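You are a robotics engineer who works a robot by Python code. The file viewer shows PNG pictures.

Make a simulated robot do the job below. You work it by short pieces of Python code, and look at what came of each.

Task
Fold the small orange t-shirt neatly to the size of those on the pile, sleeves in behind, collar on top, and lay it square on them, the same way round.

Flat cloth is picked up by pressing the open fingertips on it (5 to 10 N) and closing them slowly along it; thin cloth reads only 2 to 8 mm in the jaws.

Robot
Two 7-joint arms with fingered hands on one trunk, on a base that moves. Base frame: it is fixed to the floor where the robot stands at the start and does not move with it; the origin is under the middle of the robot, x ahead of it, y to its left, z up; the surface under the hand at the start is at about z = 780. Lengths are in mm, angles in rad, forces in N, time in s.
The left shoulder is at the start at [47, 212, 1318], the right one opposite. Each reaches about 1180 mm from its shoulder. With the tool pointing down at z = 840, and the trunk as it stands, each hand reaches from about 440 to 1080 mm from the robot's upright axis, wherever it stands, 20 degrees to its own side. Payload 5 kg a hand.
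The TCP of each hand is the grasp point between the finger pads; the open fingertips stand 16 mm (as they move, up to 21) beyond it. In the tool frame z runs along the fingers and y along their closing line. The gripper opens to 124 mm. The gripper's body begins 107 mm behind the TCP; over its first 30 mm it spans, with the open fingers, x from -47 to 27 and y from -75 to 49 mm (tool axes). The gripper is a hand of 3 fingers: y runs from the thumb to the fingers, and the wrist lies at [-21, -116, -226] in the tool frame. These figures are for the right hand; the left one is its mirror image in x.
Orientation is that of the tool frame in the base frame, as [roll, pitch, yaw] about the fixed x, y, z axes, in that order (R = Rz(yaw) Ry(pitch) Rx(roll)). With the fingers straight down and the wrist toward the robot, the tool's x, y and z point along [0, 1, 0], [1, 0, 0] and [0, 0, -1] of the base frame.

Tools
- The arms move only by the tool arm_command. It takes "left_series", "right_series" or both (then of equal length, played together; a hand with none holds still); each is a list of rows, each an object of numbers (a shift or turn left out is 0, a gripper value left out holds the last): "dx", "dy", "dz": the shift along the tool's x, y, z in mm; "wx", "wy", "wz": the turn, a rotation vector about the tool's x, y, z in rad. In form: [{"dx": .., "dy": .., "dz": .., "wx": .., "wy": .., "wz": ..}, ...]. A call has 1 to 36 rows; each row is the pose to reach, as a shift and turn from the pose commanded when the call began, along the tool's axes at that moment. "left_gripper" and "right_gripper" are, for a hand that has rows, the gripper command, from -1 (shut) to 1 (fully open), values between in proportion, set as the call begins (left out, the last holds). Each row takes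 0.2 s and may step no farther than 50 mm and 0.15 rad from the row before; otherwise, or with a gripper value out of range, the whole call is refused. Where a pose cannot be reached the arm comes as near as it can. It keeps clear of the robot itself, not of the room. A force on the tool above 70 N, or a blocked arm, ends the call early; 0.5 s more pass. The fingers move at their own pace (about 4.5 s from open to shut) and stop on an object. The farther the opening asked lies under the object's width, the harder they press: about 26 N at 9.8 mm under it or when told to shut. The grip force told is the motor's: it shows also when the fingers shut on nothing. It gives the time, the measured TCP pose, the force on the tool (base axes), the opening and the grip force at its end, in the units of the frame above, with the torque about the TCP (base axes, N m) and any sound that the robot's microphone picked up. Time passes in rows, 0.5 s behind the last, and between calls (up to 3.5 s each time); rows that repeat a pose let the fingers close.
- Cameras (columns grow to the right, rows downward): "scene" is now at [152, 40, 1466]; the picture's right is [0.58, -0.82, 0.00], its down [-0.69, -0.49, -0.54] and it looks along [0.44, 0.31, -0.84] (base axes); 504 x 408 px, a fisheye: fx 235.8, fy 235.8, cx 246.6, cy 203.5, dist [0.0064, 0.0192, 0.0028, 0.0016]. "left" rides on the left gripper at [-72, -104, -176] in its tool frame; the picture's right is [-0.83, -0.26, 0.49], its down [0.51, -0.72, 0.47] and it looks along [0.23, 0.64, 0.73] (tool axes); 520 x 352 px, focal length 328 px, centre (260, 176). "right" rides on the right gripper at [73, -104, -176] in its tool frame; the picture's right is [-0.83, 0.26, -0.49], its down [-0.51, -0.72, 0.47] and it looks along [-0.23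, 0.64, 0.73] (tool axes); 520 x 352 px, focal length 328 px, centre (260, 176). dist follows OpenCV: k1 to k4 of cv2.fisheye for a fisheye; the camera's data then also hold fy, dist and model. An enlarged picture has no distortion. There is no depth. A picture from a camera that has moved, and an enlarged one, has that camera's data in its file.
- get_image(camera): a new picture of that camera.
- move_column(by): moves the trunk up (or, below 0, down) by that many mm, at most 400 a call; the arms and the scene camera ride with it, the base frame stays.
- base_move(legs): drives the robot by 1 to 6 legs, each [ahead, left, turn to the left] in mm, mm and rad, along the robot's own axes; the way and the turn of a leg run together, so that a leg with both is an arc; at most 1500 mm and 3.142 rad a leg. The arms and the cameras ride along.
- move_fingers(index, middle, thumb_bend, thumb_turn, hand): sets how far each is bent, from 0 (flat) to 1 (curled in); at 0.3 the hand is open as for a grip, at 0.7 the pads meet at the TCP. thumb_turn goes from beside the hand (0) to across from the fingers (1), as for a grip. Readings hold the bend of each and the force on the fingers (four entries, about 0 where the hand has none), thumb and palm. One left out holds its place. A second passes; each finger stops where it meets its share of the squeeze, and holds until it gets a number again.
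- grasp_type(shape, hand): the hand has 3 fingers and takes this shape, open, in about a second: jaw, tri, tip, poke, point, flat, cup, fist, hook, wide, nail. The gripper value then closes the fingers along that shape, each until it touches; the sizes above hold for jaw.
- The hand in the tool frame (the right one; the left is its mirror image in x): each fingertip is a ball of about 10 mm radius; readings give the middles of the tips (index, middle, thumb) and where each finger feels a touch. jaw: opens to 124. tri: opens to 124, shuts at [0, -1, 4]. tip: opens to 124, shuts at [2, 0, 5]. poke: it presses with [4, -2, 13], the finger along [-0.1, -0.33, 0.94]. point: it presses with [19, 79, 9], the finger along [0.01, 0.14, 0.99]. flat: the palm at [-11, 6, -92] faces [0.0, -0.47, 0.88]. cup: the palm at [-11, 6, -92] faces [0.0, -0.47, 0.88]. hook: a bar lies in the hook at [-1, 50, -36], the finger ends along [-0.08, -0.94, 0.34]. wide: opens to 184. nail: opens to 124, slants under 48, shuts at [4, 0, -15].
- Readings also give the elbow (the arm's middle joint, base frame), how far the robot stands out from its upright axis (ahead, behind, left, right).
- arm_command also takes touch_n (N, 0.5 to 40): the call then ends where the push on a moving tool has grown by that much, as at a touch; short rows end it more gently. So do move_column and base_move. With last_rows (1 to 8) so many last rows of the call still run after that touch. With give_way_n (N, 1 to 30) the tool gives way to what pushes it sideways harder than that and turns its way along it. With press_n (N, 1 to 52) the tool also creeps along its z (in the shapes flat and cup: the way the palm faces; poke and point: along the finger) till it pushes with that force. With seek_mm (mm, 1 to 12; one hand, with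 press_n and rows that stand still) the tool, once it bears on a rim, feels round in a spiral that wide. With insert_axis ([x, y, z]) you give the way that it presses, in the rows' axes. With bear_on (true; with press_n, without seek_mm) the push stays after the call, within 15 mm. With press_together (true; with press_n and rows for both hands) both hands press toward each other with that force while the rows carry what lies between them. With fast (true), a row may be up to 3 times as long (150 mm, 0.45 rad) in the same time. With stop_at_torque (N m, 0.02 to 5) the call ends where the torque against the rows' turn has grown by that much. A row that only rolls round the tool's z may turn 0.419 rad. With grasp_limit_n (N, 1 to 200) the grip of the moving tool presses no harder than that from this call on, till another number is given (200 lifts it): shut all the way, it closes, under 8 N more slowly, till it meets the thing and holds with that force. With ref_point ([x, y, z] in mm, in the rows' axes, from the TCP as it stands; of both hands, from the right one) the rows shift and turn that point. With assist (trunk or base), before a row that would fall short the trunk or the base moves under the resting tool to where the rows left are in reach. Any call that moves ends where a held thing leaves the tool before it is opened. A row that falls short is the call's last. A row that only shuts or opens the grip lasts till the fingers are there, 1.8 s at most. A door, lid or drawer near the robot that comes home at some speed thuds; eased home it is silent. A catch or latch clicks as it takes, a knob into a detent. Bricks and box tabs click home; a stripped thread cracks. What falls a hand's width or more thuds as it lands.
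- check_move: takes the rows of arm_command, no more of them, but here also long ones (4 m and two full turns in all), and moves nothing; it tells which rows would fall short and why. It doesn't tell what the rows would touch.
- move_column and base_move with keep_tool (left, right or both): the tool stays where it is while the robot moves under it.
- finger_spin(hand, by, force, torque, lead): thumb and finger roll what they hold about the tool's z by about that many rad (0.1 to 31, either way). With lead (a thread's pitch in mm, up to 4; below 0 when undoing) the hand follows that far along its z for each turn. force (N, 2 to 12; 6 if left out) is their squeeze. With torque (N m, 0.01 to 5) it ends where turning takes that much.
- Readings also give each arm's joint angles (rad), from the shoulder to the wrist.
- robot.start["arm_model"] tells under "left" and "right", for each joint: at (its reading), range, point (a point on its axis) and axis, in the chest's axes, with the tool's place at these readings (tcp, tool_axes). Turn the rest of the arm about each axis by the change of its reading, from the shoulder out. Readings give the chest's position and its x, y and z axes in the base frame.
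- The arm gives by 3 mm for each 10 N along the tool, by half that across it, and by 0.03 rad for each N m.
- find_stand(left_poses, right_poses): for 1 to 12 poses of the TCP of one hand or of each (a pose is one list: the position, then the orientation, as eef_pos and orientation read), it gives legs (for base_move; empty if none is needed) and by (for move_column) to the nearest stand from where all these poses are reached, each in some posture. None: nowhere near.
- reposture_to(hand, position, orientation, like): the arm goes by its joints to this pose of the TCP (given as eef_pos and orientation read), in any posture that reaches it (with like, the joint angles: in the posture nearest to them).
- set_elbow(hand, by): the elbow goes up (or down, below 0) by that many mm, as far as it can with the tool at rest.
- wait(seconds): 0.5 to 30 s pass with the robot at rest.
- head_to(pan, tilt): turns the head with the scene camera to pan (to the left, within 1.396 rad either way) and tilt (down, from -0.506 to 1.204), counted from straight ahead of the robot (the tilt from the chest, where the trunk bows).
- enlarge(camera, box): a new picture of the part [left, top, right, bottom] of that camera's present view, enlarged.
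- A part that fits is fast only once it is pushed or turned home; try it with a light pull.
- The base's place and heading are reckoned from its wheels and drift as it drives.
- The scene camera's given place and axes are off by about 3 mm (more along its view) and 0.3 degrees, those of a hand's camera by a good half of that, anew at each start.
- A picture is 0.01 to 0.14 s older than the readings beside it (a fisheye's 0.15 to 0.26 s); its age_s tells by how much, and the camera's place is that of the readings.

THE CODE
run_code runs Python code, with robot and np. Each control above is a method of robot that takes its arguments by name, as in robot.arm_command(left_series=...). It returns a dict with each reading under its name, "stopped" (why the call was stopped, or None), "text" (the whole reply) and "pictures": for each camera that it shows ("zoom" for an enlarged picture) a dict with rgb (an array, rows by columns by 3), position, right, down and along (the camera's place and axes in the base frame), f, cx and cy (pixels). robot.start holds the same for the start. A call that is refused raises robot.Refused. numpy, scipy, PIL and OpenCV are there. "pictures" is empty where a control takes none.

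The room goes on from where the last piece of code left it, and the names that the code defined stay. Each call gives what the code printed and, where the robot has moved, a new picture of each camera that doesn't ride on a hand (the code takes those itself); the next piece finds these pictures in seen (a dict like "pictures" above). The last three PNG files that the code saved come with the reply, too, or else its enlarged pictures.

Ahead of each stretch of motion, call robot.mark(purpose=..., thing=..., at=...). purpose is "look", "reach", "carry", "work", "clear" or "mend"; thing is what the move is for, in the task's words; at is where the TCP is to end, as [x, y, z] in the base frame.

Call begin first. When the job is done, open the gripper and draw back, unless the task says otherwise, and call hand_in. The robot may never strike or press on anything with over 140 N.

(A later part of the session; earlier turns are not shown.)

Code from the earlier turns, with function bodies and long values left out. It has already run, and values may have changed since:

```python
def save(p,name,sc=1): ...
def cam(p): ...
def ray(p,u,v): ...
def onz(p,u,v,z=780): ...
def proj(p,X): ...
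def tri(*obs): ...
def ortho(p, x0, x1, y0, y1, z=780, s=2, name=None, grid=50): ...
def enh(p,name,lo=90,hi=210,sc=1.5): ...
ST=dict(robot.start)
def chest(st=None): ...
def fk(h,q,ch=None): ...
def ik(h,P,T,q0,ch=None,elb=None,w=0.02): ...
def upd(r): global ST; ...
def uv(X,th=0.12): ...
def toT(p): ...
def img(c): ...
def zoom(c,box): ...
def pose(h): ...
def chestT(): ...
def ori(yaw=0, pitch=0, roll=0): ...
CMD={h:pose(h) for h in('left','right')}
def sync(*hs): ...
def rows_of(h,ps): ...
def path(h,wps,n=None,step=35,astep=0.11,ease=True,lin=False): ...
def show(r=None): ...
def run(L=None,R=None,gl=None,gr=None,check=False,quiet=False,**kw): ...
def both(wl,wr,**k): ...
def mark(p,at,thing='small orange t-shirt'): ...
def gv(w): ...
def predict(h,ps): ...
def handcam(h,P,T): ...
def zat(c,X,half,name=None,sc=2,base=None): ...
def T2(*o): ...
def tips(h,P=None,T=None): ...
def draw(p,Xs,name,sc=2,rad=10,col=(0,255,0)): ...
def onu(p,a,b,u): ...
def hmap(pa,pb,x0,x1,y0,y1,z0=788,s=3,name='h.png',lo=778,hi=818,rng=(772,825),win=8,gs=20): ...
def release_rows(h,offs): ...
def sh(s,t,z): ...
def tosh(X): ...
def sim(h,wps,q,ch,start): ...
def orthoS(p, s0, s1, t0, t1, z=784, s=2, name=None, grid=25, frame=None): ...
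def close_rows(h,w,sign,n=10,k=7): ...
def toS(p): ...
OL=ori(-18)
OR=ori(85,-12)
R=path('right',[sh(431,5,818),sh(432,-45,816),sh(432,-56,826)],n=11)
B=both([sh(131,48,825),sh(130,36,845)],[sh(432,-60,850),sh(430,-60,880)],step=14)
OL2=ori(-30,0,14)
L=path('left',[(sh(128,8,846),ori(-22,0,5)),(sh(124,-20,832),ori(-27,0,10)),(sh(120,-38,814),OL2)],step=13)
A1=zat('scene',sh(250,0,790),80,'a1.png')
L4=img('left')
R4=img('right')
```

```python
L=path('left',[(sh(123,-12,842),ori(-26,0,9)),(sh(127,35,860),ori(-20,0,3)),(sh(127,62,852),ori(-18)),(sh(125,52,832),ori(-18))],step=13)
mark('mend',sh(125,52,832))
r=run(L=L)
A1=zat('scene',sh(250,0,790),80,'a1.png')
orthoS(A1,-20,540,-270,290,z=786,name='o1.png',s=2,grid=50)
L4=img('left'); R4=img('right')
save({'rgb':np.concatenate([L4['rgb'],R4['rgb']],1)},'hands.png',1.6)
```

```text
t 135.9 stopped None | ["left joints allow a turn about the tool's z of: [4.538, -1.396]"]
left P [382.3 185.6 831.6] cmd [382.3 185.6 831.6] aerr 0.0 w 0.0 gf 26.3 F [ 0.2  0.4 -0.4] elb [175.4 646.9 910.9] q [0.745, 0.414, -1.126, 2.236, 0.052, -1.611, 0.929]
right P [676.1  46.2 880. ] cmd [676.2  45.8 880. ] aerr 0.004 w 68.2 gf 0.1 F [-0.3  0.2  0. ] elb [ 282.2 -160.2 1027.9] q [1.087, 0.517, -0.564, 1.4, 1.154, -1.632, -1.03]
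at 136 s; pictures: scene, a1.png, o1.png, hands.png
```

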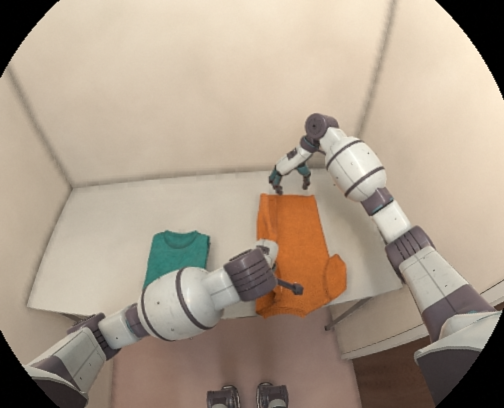

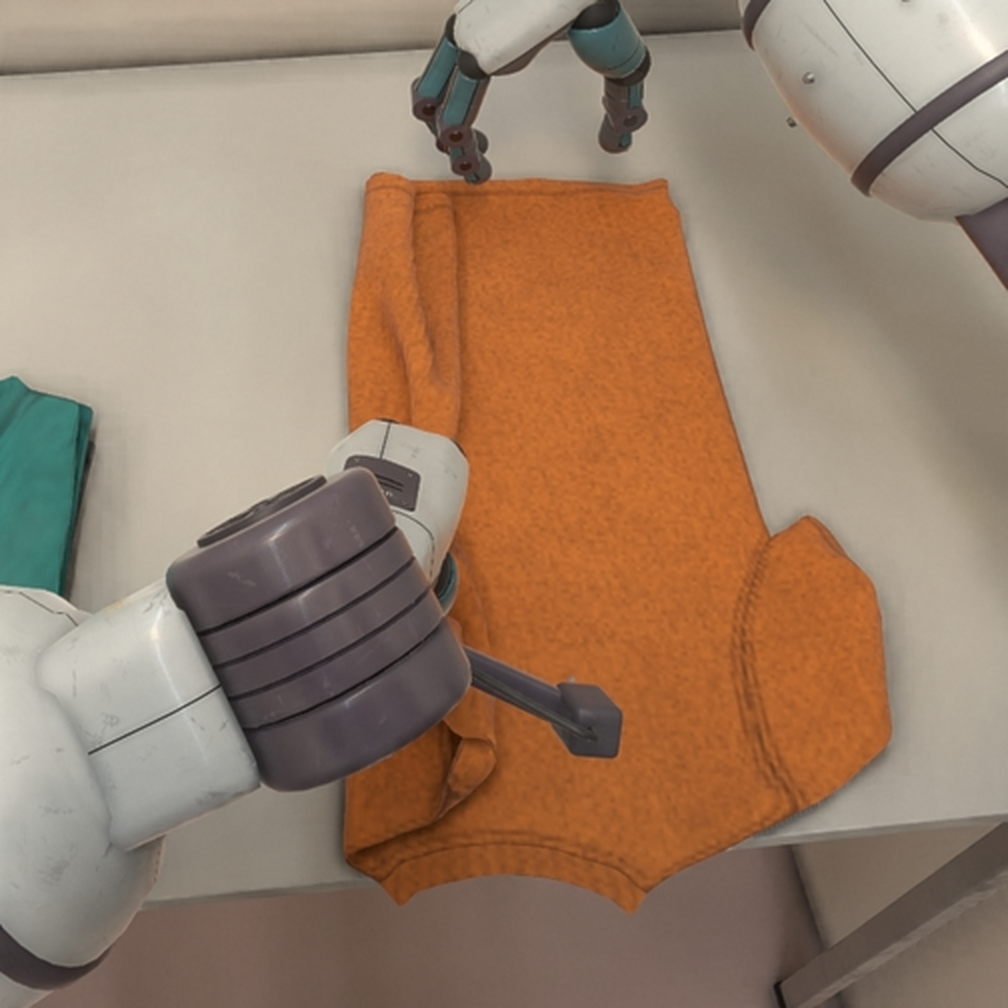

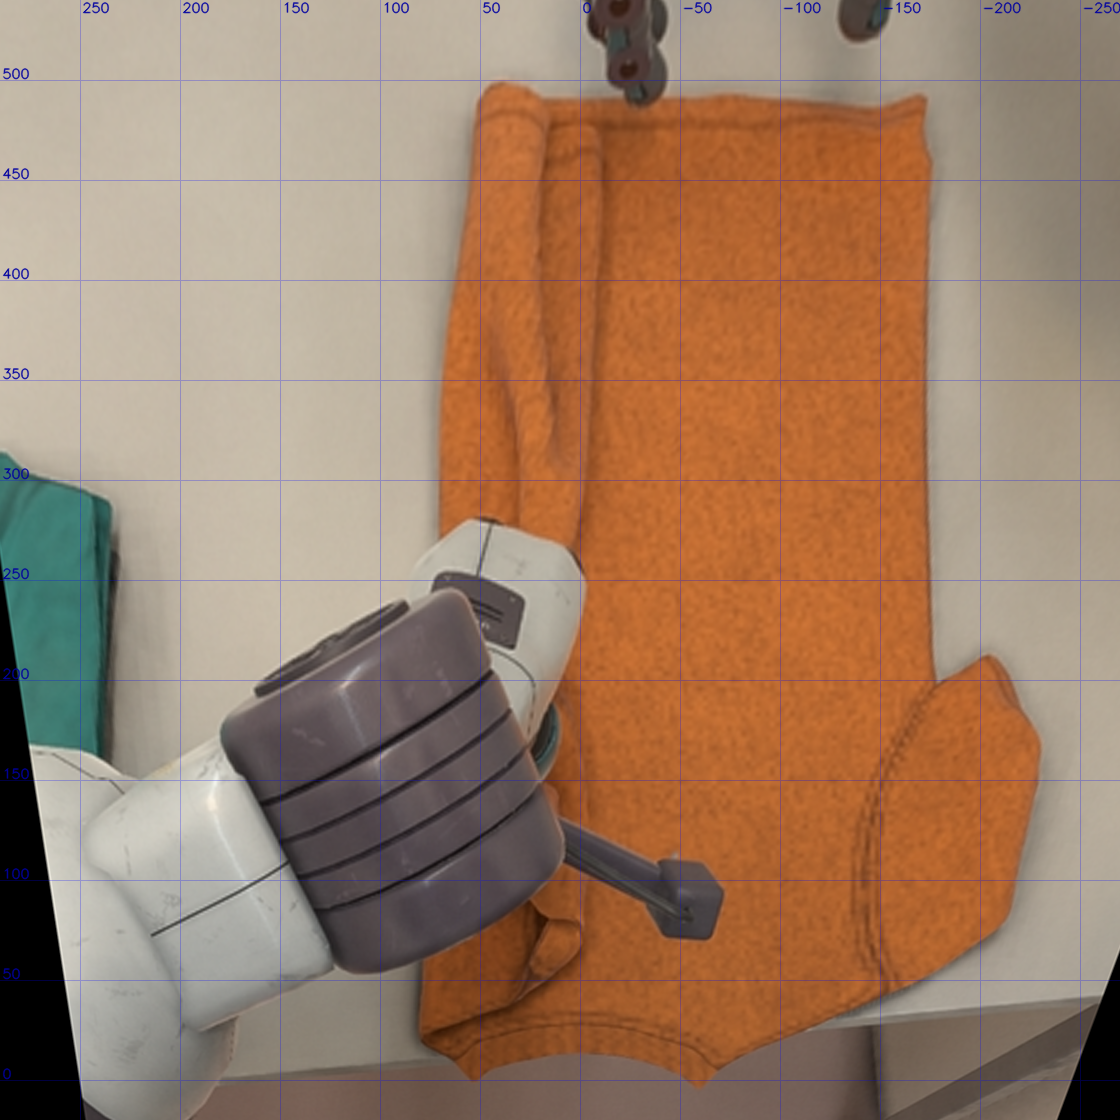

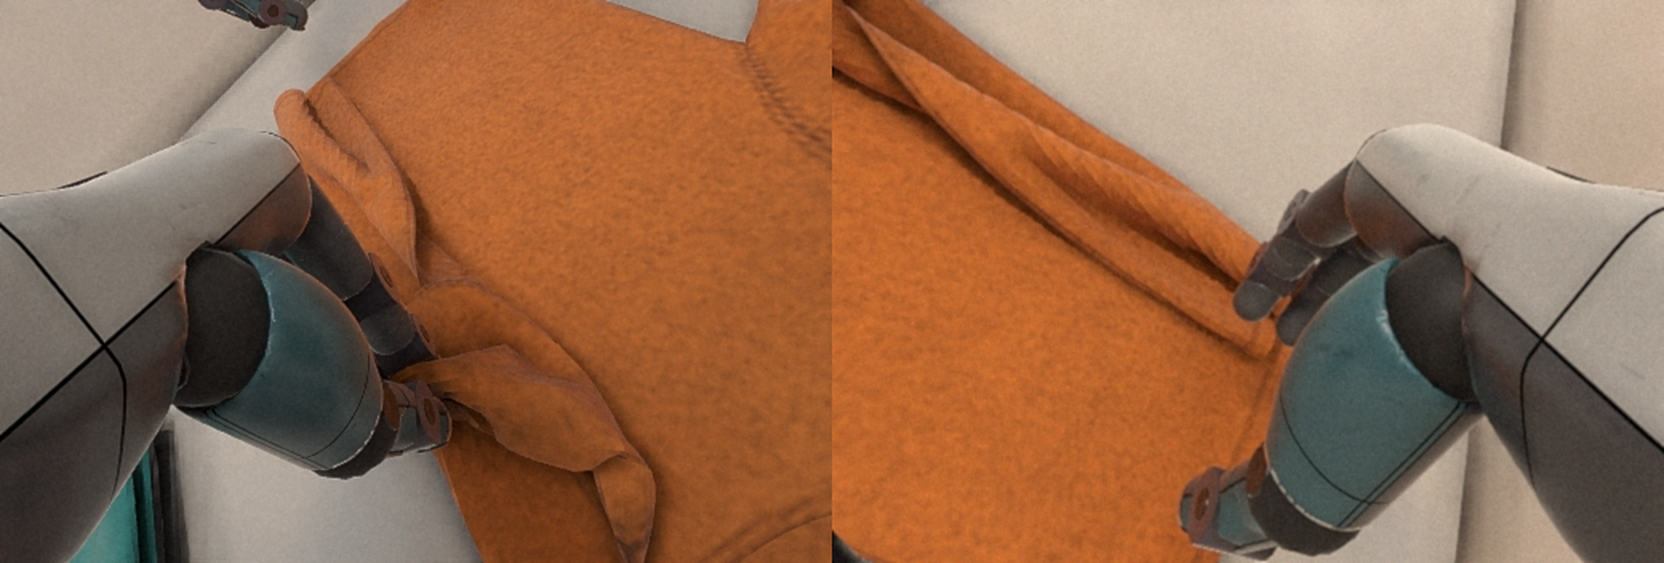

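```python
L=path('left',[(sh(124,85,866),ori(-16)),(sh(120,135,862),ori(-14,0,-4)),(sh(115,180,824),ori(-12,0,-6))],step=15)
mark('mend',sh(115,180,824))
r=run(L=L)
A1=zat('scene',sh(250,0,790),80,'a1.png')
orthoS(A1,-20,540,-270,290,z=786,name='o1.png',s=2,grid=50)
L4=img('left'); R4=img('right')
save({'rgb':np.concatenate([L4['rgb'],R4['rgb']],1)},'hands.png',1.6)
```

```text
t 138.8 stopped None | ["left joints allow a turn about the tool's z of: [5.061, -1.571]"]
left P [385.  315.8 825. ] cmd [385.  315.8 825. ] aerr 0.0 w 0.0 gf 26.0 F [ 0.6 -0.2  0.3] elb [101.1 777.5 957. ] q [0.599, 0.717, -0.93, 2.356, 0.176, -1.396, 0.998]
right P [676.1  46.4 880.1] cmd [676.2  45.8 880. ] aerr 0.004 w 68.2 gf 0.0 F [-0.3  0.2  0.1] elb [ 281.  -160.1 1027.9] q [1.086, 0.517, -0.564, 1.4, 1.154, -1.632, -1.03]
at 139 s; pictures: scene, a1.png, o1.png, hands.png
```

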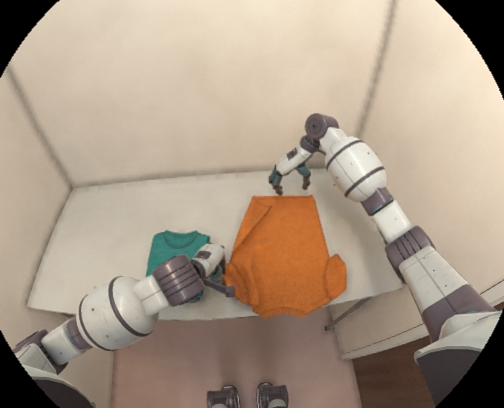

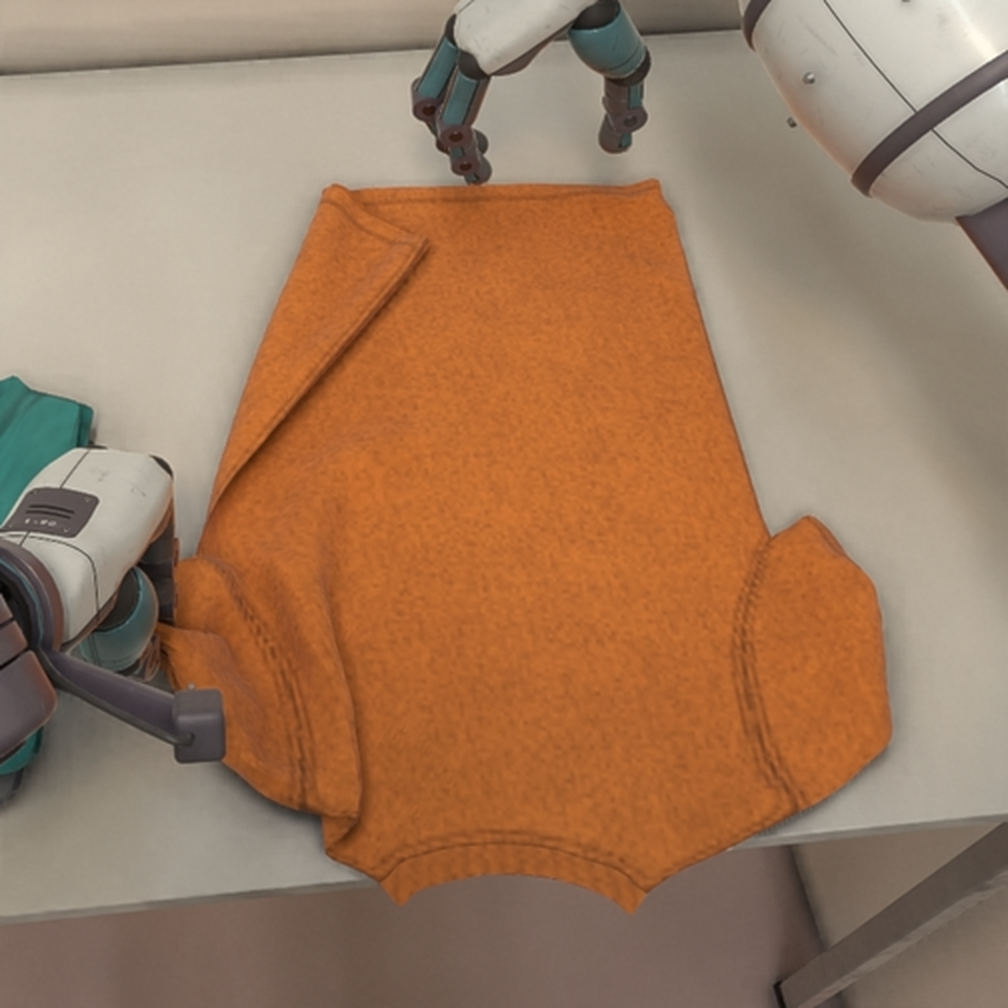

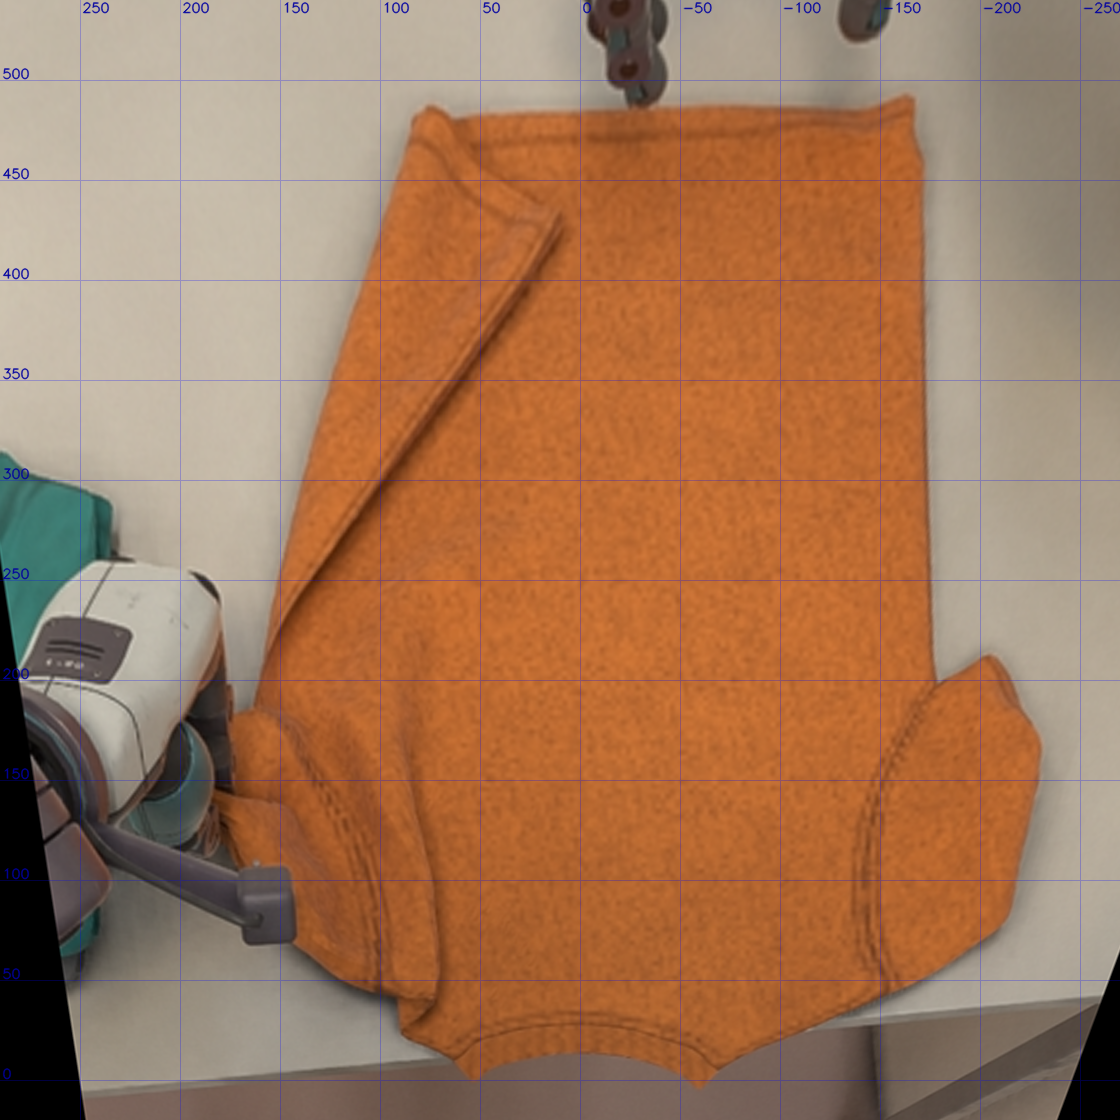

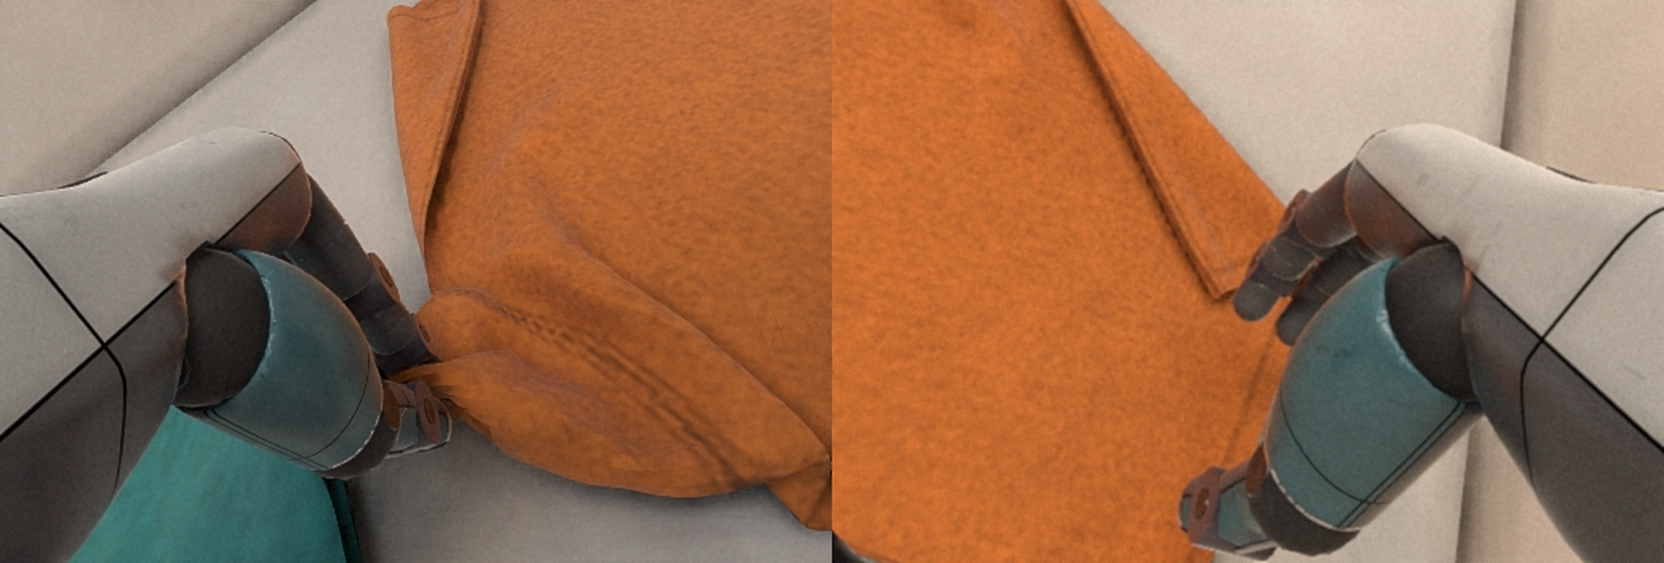

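```python
OL=ori(-12)
r=run(L=path('left',[(sh(108,162,802),OL)],step=12),quiet=True)
P,T=CMD['left']
L=[(P,T)]*3+[(P+[0,0,5],T),(P+[0,0,16],T),(P+[0,0,34],T),(P+[0,0,52],T),(P+[0,0,62],T)]
r=run(L=L,gl=gv(40))
E2=zat('left',sh(120,160,790),110,'e2.png'); A2=zat('scene',sh(130,150,790),42,'a2.png')
```

```text
t 143.1 stopped None | ["left joints allow a turn about the tool's z of: [4.712, -0.524]"]
left P [376.4 296.3 863.9] cmd [376.9 296.1 863.6] aerr 0.002 w 40.0 gf 0.2 F [ 0.3  0.1 -0.1] elb [137.7 737.9 941. ] q [0.681, 0.62, -0.984, 2.412, 0.124, -1.634, 0.967]
right P [676.   46.2 880. ] cmd [676.2  45.8 880. ] aerr 0.004 w 68.2 gf 0.1 F [-0.4  0.3  0.1] elb [ 282.1 -160.5 1028. ] q [1.087, 0.517, -0.564, 1.401, 1.154, -1.634, -1.03]
at 143 s; pictures: scene, e2.png, a2.png
```

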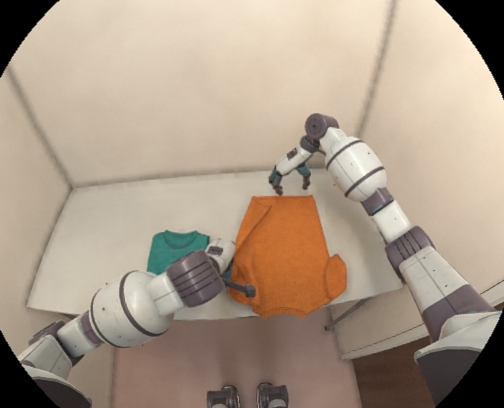

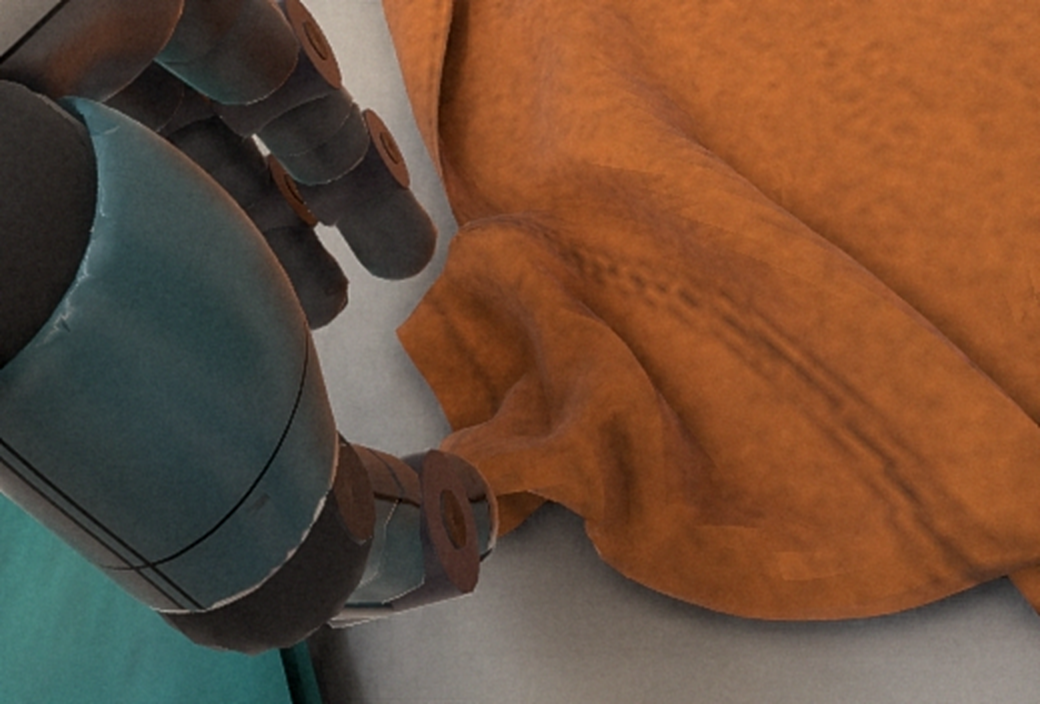

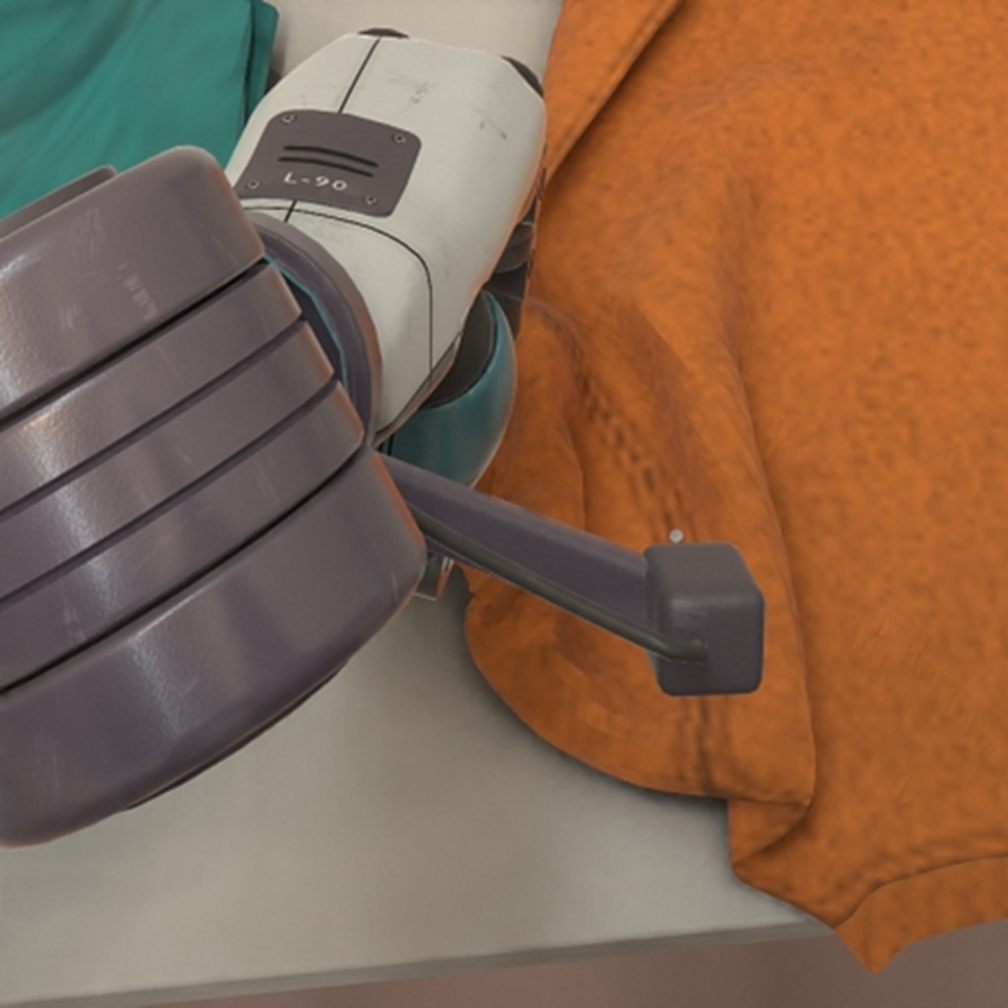

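```python
E3=zat('left',sh(112,175,790),50,'e3.png')
orthoS(E2,20,220,60,240,z=786,s=5,name='o1.png',grid=20)
```

```text
at 143 s; pictures: e3.png, o1.png
```

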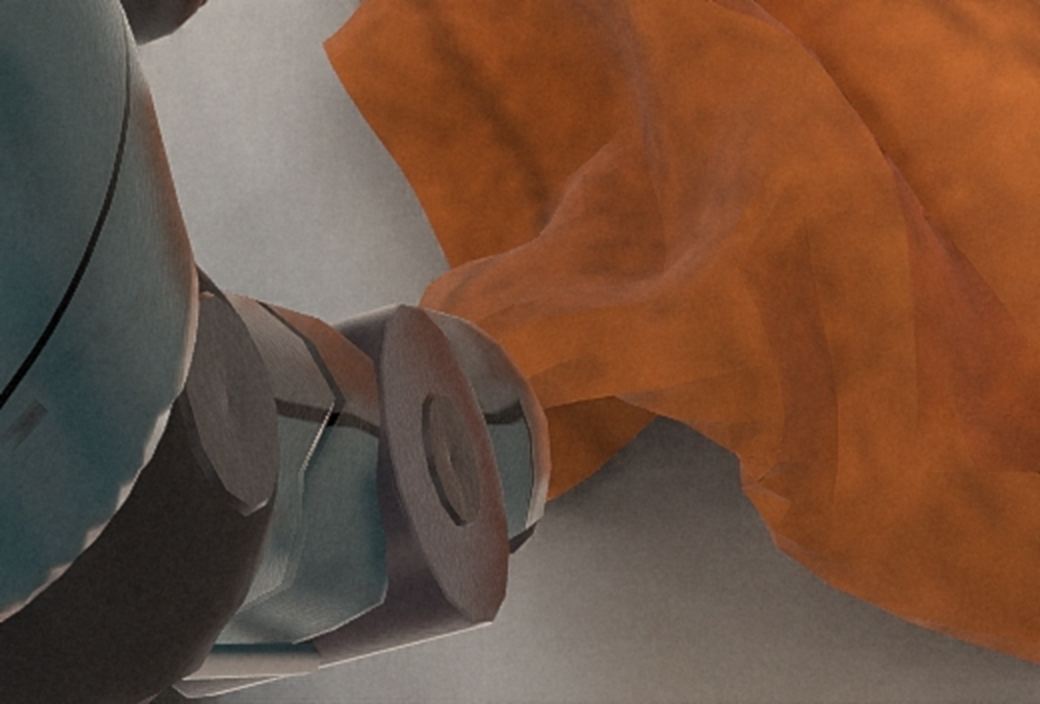

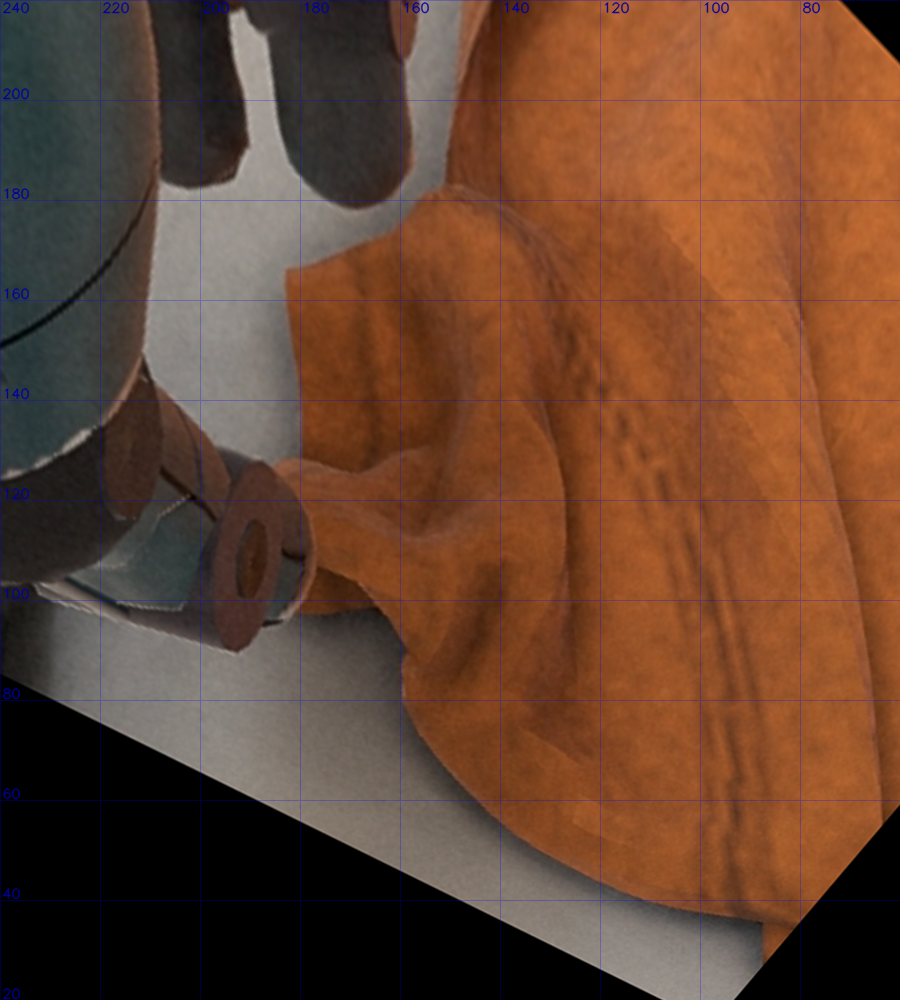

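```python
OL=ori(-22)
mark('work',sh(105,179,795))
L=path('left',[(sh(122,172,830),OL),(sh(122,172,808),OL),(sh(126,171,797),OL)],step=14)
r=run(L=L,gl=gv(33),quiet=True)
r=run(L=[CMD['left']]*3,press_n=3.5)
E3=zat('left',sh(112,175,790),70,'e3.png')
P,T=CMD['left']; y=T[:,1]
L=[(P-y*25*min(1,(i+1)/9),T) for i in range(10)]
r=run(L=L,gl=gv(83),press_n=3.5)
P,T=CMD['left']
r=run(L=path('left',[P+[0,0,20],P+[0,0,62]],step=18),gl=gv(84))
E2=zat('left',sh(110,160,790),110,'e2.png')
orthoS(E2,20,220,60,240,z=784,s=5,name='o1.png',grid=20)
```

```text
t 145.7 stopped None | ["left joints allow a turn about the tool's z of: [4.712, -1.92]"]
left P [395.2 304.4 794.8] cmd [395.2 304.4 794.8] aerr 0.0 w 32.6 gf 0.1 F [ 0.2 -0.1  3.9] elb [121.5 770.8 957.9] q [0.656, 0.702, -1.009, 2.278, 0.185, -1.328, 0.834]
right P [675.9  46.2 880.1] cmd [676.2  45.8 880. ] aerr 0.004 w 68.2 gf 0.0 F [-0.2  0.2  0.1] elb [ 282.1 -160.5 1028. ] q [1.087, 0.517, -0.564, 1.401, 1.154, -1.634, -1.03]
t 148.2 stopped None | ["left joints allow a turn about the tool's z of: [4.887, -1.396]"]
left P [372.5 313.6 795.3] cmd [372.5 313.6 795.3] aerr 0.0 w 82.5 gf 0.1 F [ 1.3 -0.3  5. ] elb [102.8 783.4 960.8] q [0.613, 0.735, -1.011, 2.325, 0.147, -1.323, 0.852]
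right P [675.8  46.3 879.9] cmd [676.2  45.8 880. ] aerr 0.004 w 68.2 gf 0.1 F [-0.2  0.2  0.2] elb [ 282.1 -160.5 1028. ] q [1.087, 0.517, -0.564, 1.401, 1.154, -1.634, -1.03]
t 149.7 stopped None | ["left joints allow a turn about the tool's z of: [4.887, -1.222]"]
left P [372.  313.8 855.1] cmd [372.  313.8 855.1] aerr 0.0 w 83.3 gf 0.0 F [ 0.1 -0.   0.1] elb [127.7 781.3 970.1] q [0.679, 0.73, -0.974, 2.419, 0.241, -1.459, 0.846]
right P [676.1  46.2 879.7] cmd [676.2  45.8 880. ] aerr 0.004 w 68.2 gf 0.0 F [-0.4  0.1  0. ] elb [ 282.1 -160.5 1028. ] q [1.087, 0.517, -0.564, 1.401, 1.154, -1.634, -1.03]
at 150 s; pictures: scene, e3.png, e2.png, o1.png
```

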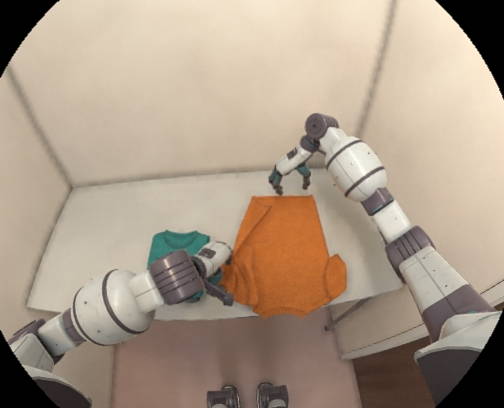

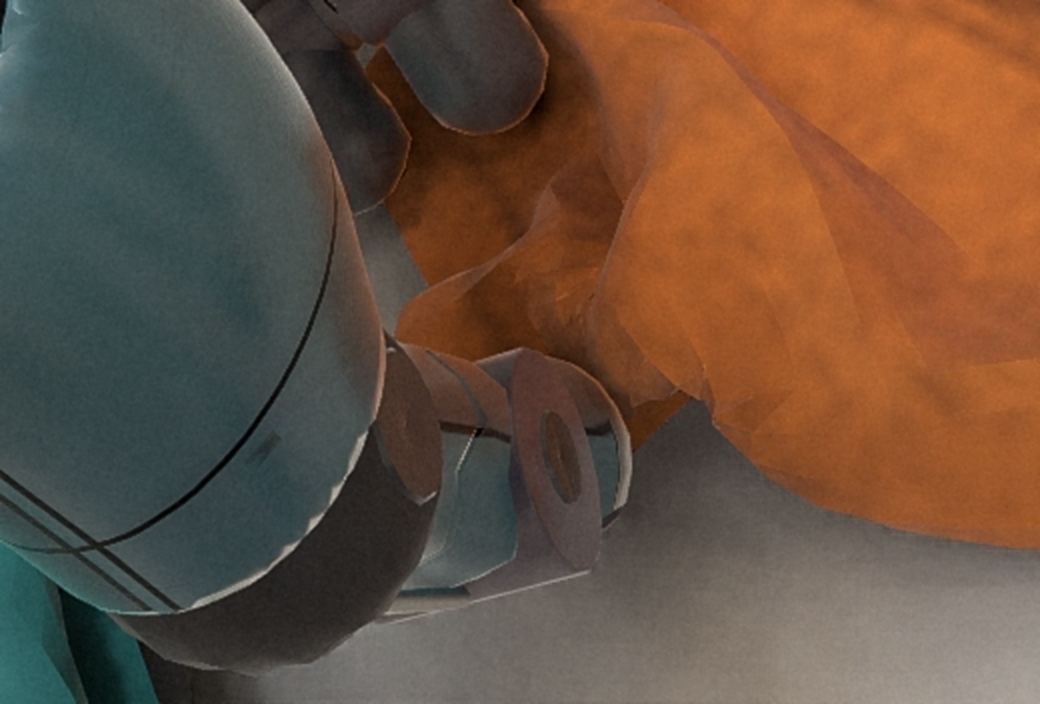

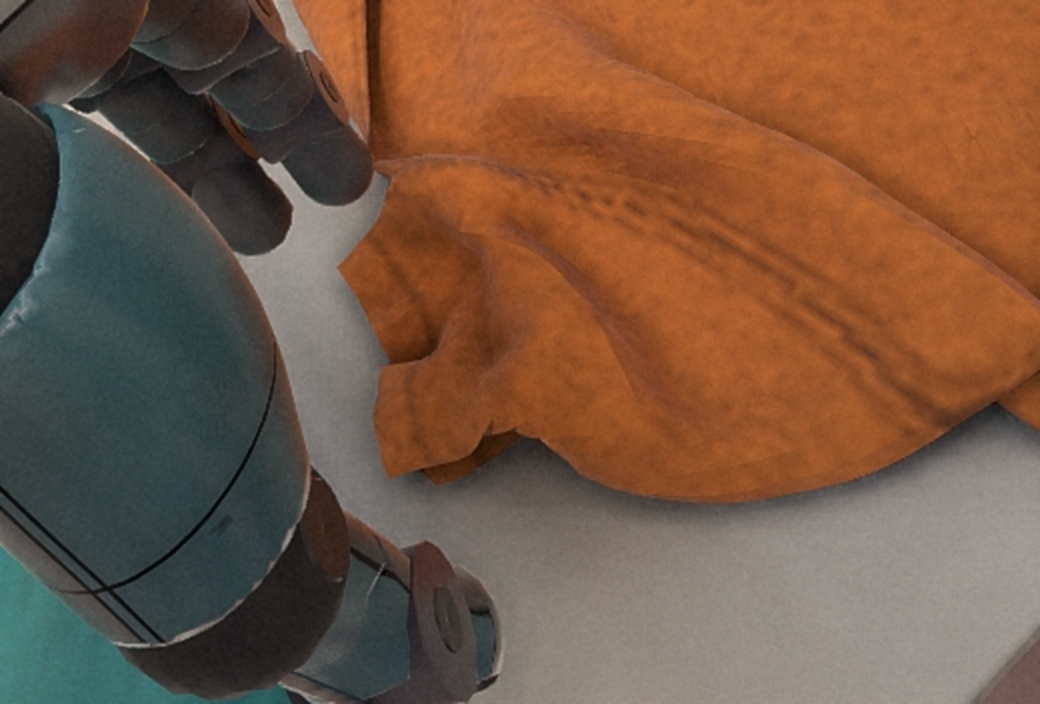

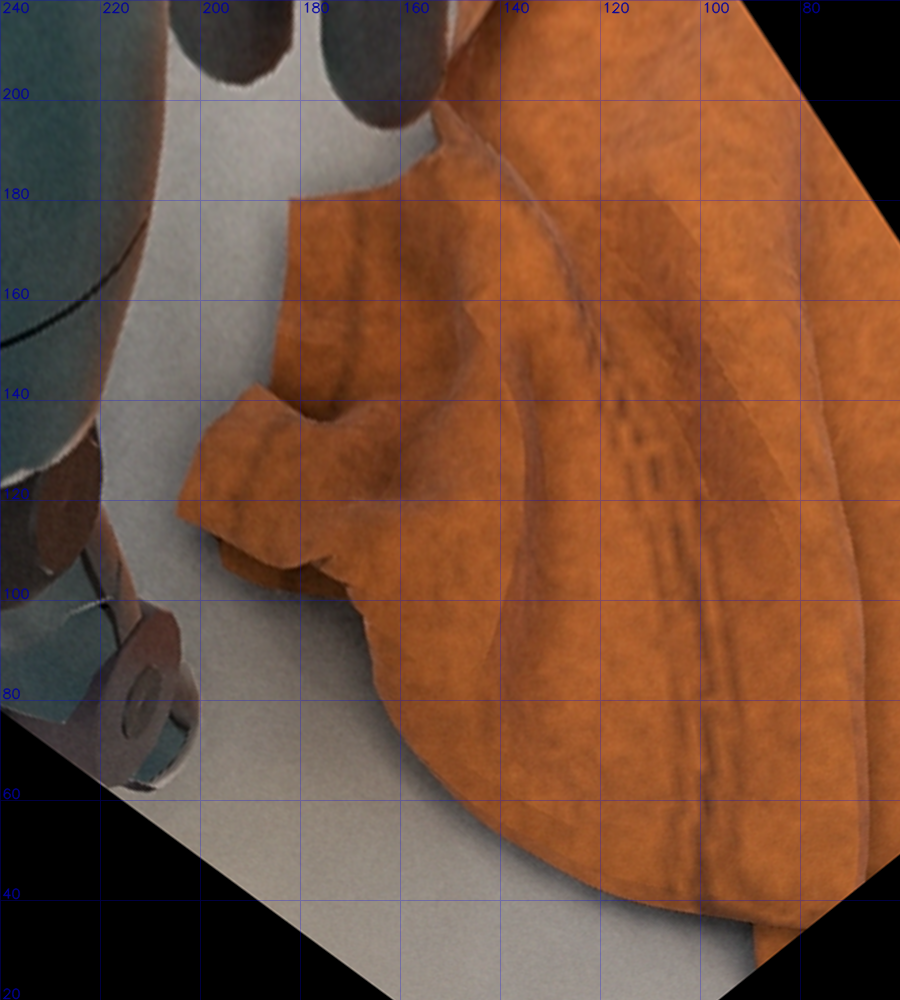

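```python
OL=ori(-26)
L=path('left',[(sh(135,180,850),OL),(sh(146,179,838),OL),(sh(146,179,822),OL)],n=9)+path('left',[(sh(146,179,800),OL)],n=10)[-1:]
L=L[:-1]+[(sh(146,179,810),OL),(sh(146,179,799),OL)]
r=run(L=L,gl=gv(33),quiet=True)
r=run(L=[CMD['left']]*3,press_n=3.5)
E3=zat('left',sh(135,180,790),70,'e3.png')
P,T=CMD['left']; y=T[:,1]
L=[(P-y*27*min(1,(i+1)/8),T) for i in range(9)]
r=run(L=L,gl=gv(80),press_n=3.5)
E4=zat('left',sh(120,180,790),90,'e4.png')
P,T=CMD['left']
r=run(L=path('left',[P+[0,0,20],P+[0,0,62]],step=18))
E2=zat('left',sh(110,160,790),110)
orthoS(E2,20,220,60,240,z=784,s=5,name='o1.png',grid=20)
```

```text
t 153.4 stopped None | ["left joints allow a turn about the tool's z of: [4.363, -1.92]"]
left P [416.6 310.4 796.2] cmd [416.6 310.4 796.2] aerr 0.0 w 32.1 gf 0.1 F [0.2 0.3 2. ] elb [132.4 776.7 969.1] q [0.689, 0.717, -0.995, 2.238, 0.264, -1.271, 0.747]
right P [675.9  46.2 879.9] cmd [676.2  45.8 880. ] aerr 0.004 w 68.2 gf 0.0 F [-0.3  0.2  0.1] elb [ 280.9 -160.1 1029. ] q [1.086, 0.517, -0.564, 1.398, 1.154, -1.632, -1.031]
t 155.8 stopped None | ["left joints allow a turn about the tool's z of: [4.712, -2.094]"]
left P [392.8 322.  793.7] cmd [392.8 322.  793.7] aerr 0.0 w 55.5 gf 0.6 F [ 1.3 -0.6  2.9] elb [112.  791.1 973.2] q [0.641, 0.757, -0.991, 2.285, 0.232, -1.257, 0.766]
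right P [675.7  46.2 880. ] cmd [676.2  45.8 880. ] aerr 0.004 w 68.2 gf 0.2 F [0.  0.2 0. ] elb [ 280.9 -160.1 1029. ] q [1.084, 0.517, -0.564, 1.4, 1.154, -1.632, -1.031]
t 157.3 stopped None | ["left joints allow a turn about the tool's z of: [4.363, -0.873]"]
left P [392.3 321.7 854.2] cmd [392.3 321.7 854.2] aerr 0.0 w 77.4 gf 0.0 F [0.4 0.2 0.1] elb [132.9 790.9 980.8] q [0.698, 0.752, -0.946, 2.377, 0.316, -1.386, 0.761]
right P [675.8  46.1 879.9] cmd [676.2  45.8 880. ] aerr 0.004 w 68.2 gf 0.0 F [-0.1  0.3 -0.1] elb [ 280.9 -160.1 1029. ] q [1.084, 0.517, -0.564, 1.4, 1.154, -1.632, -1.031]
at 157 s; pictures: scene, e3.png, e4.png, o1.png
```

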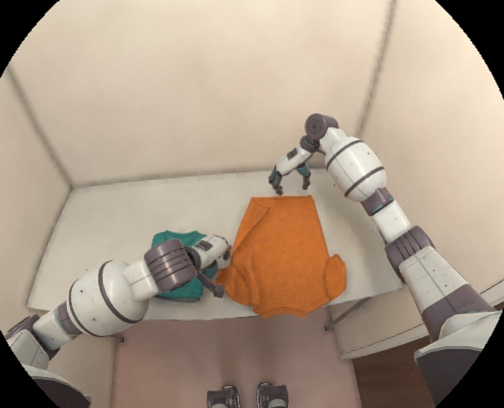

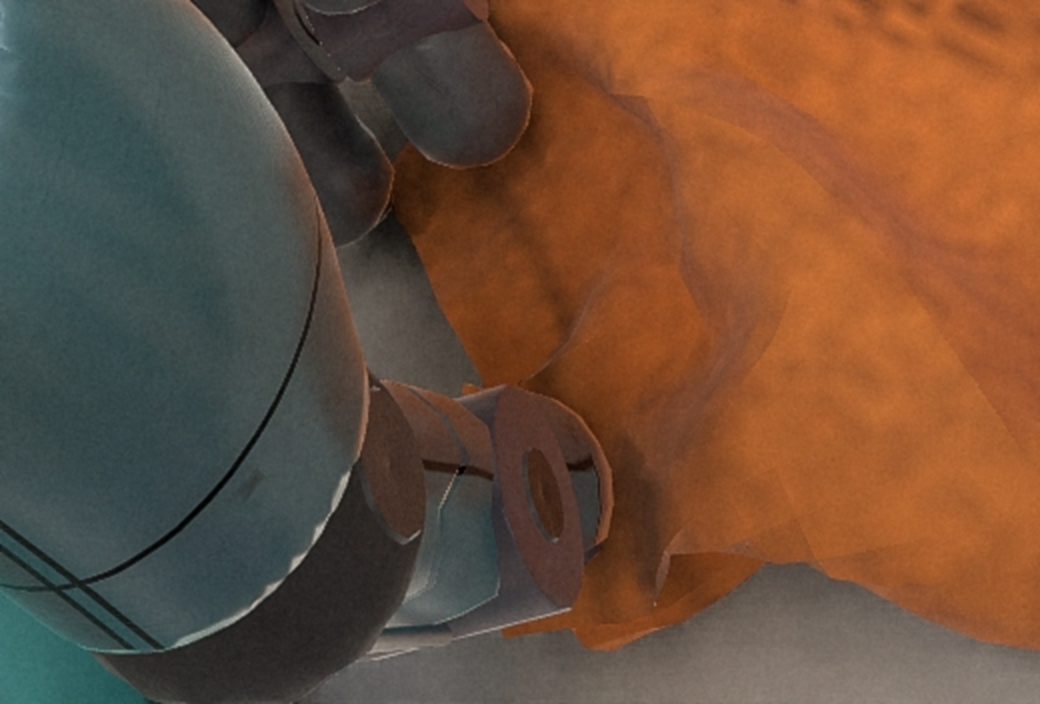

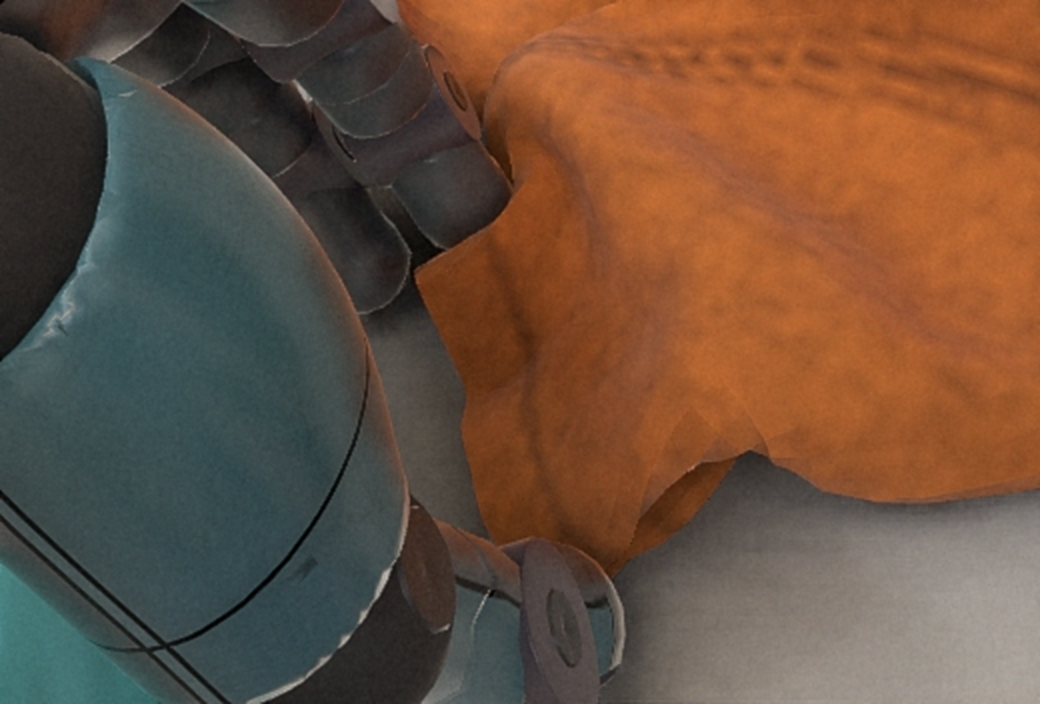

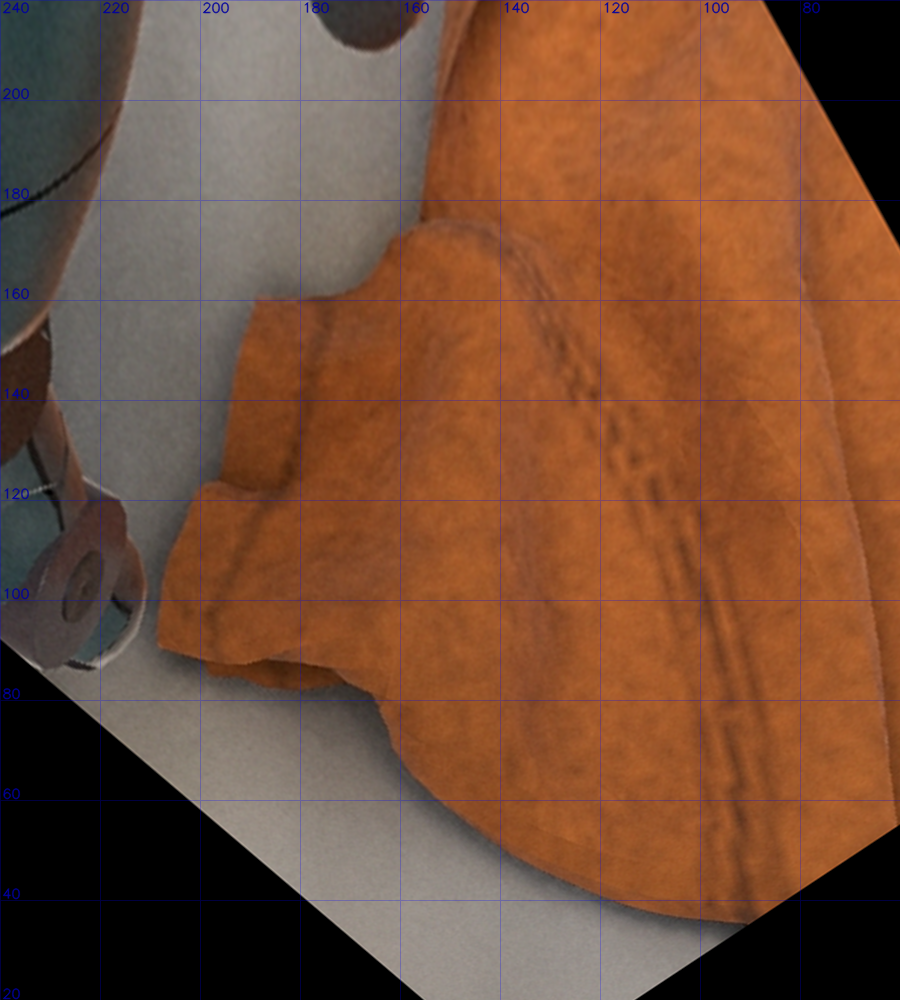

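```python
A3=zat('scene',sh(420,40,790),24,'a3.png'); E1=zat('right',sh(420,40,790),110,'e1.png')
H=hmap(toS(E1),toS(A3),340,500,-40,120,z0=790,s=4,name='h2.png',gs=15,lo=778,hi=810,rng=(774,815),win=7)
```

```text
(np.float32(0.6192041), np.float64(1.0)) disp/mm 0.93
at 157 s; pictures: a3.png, e1.png, h2.png
```

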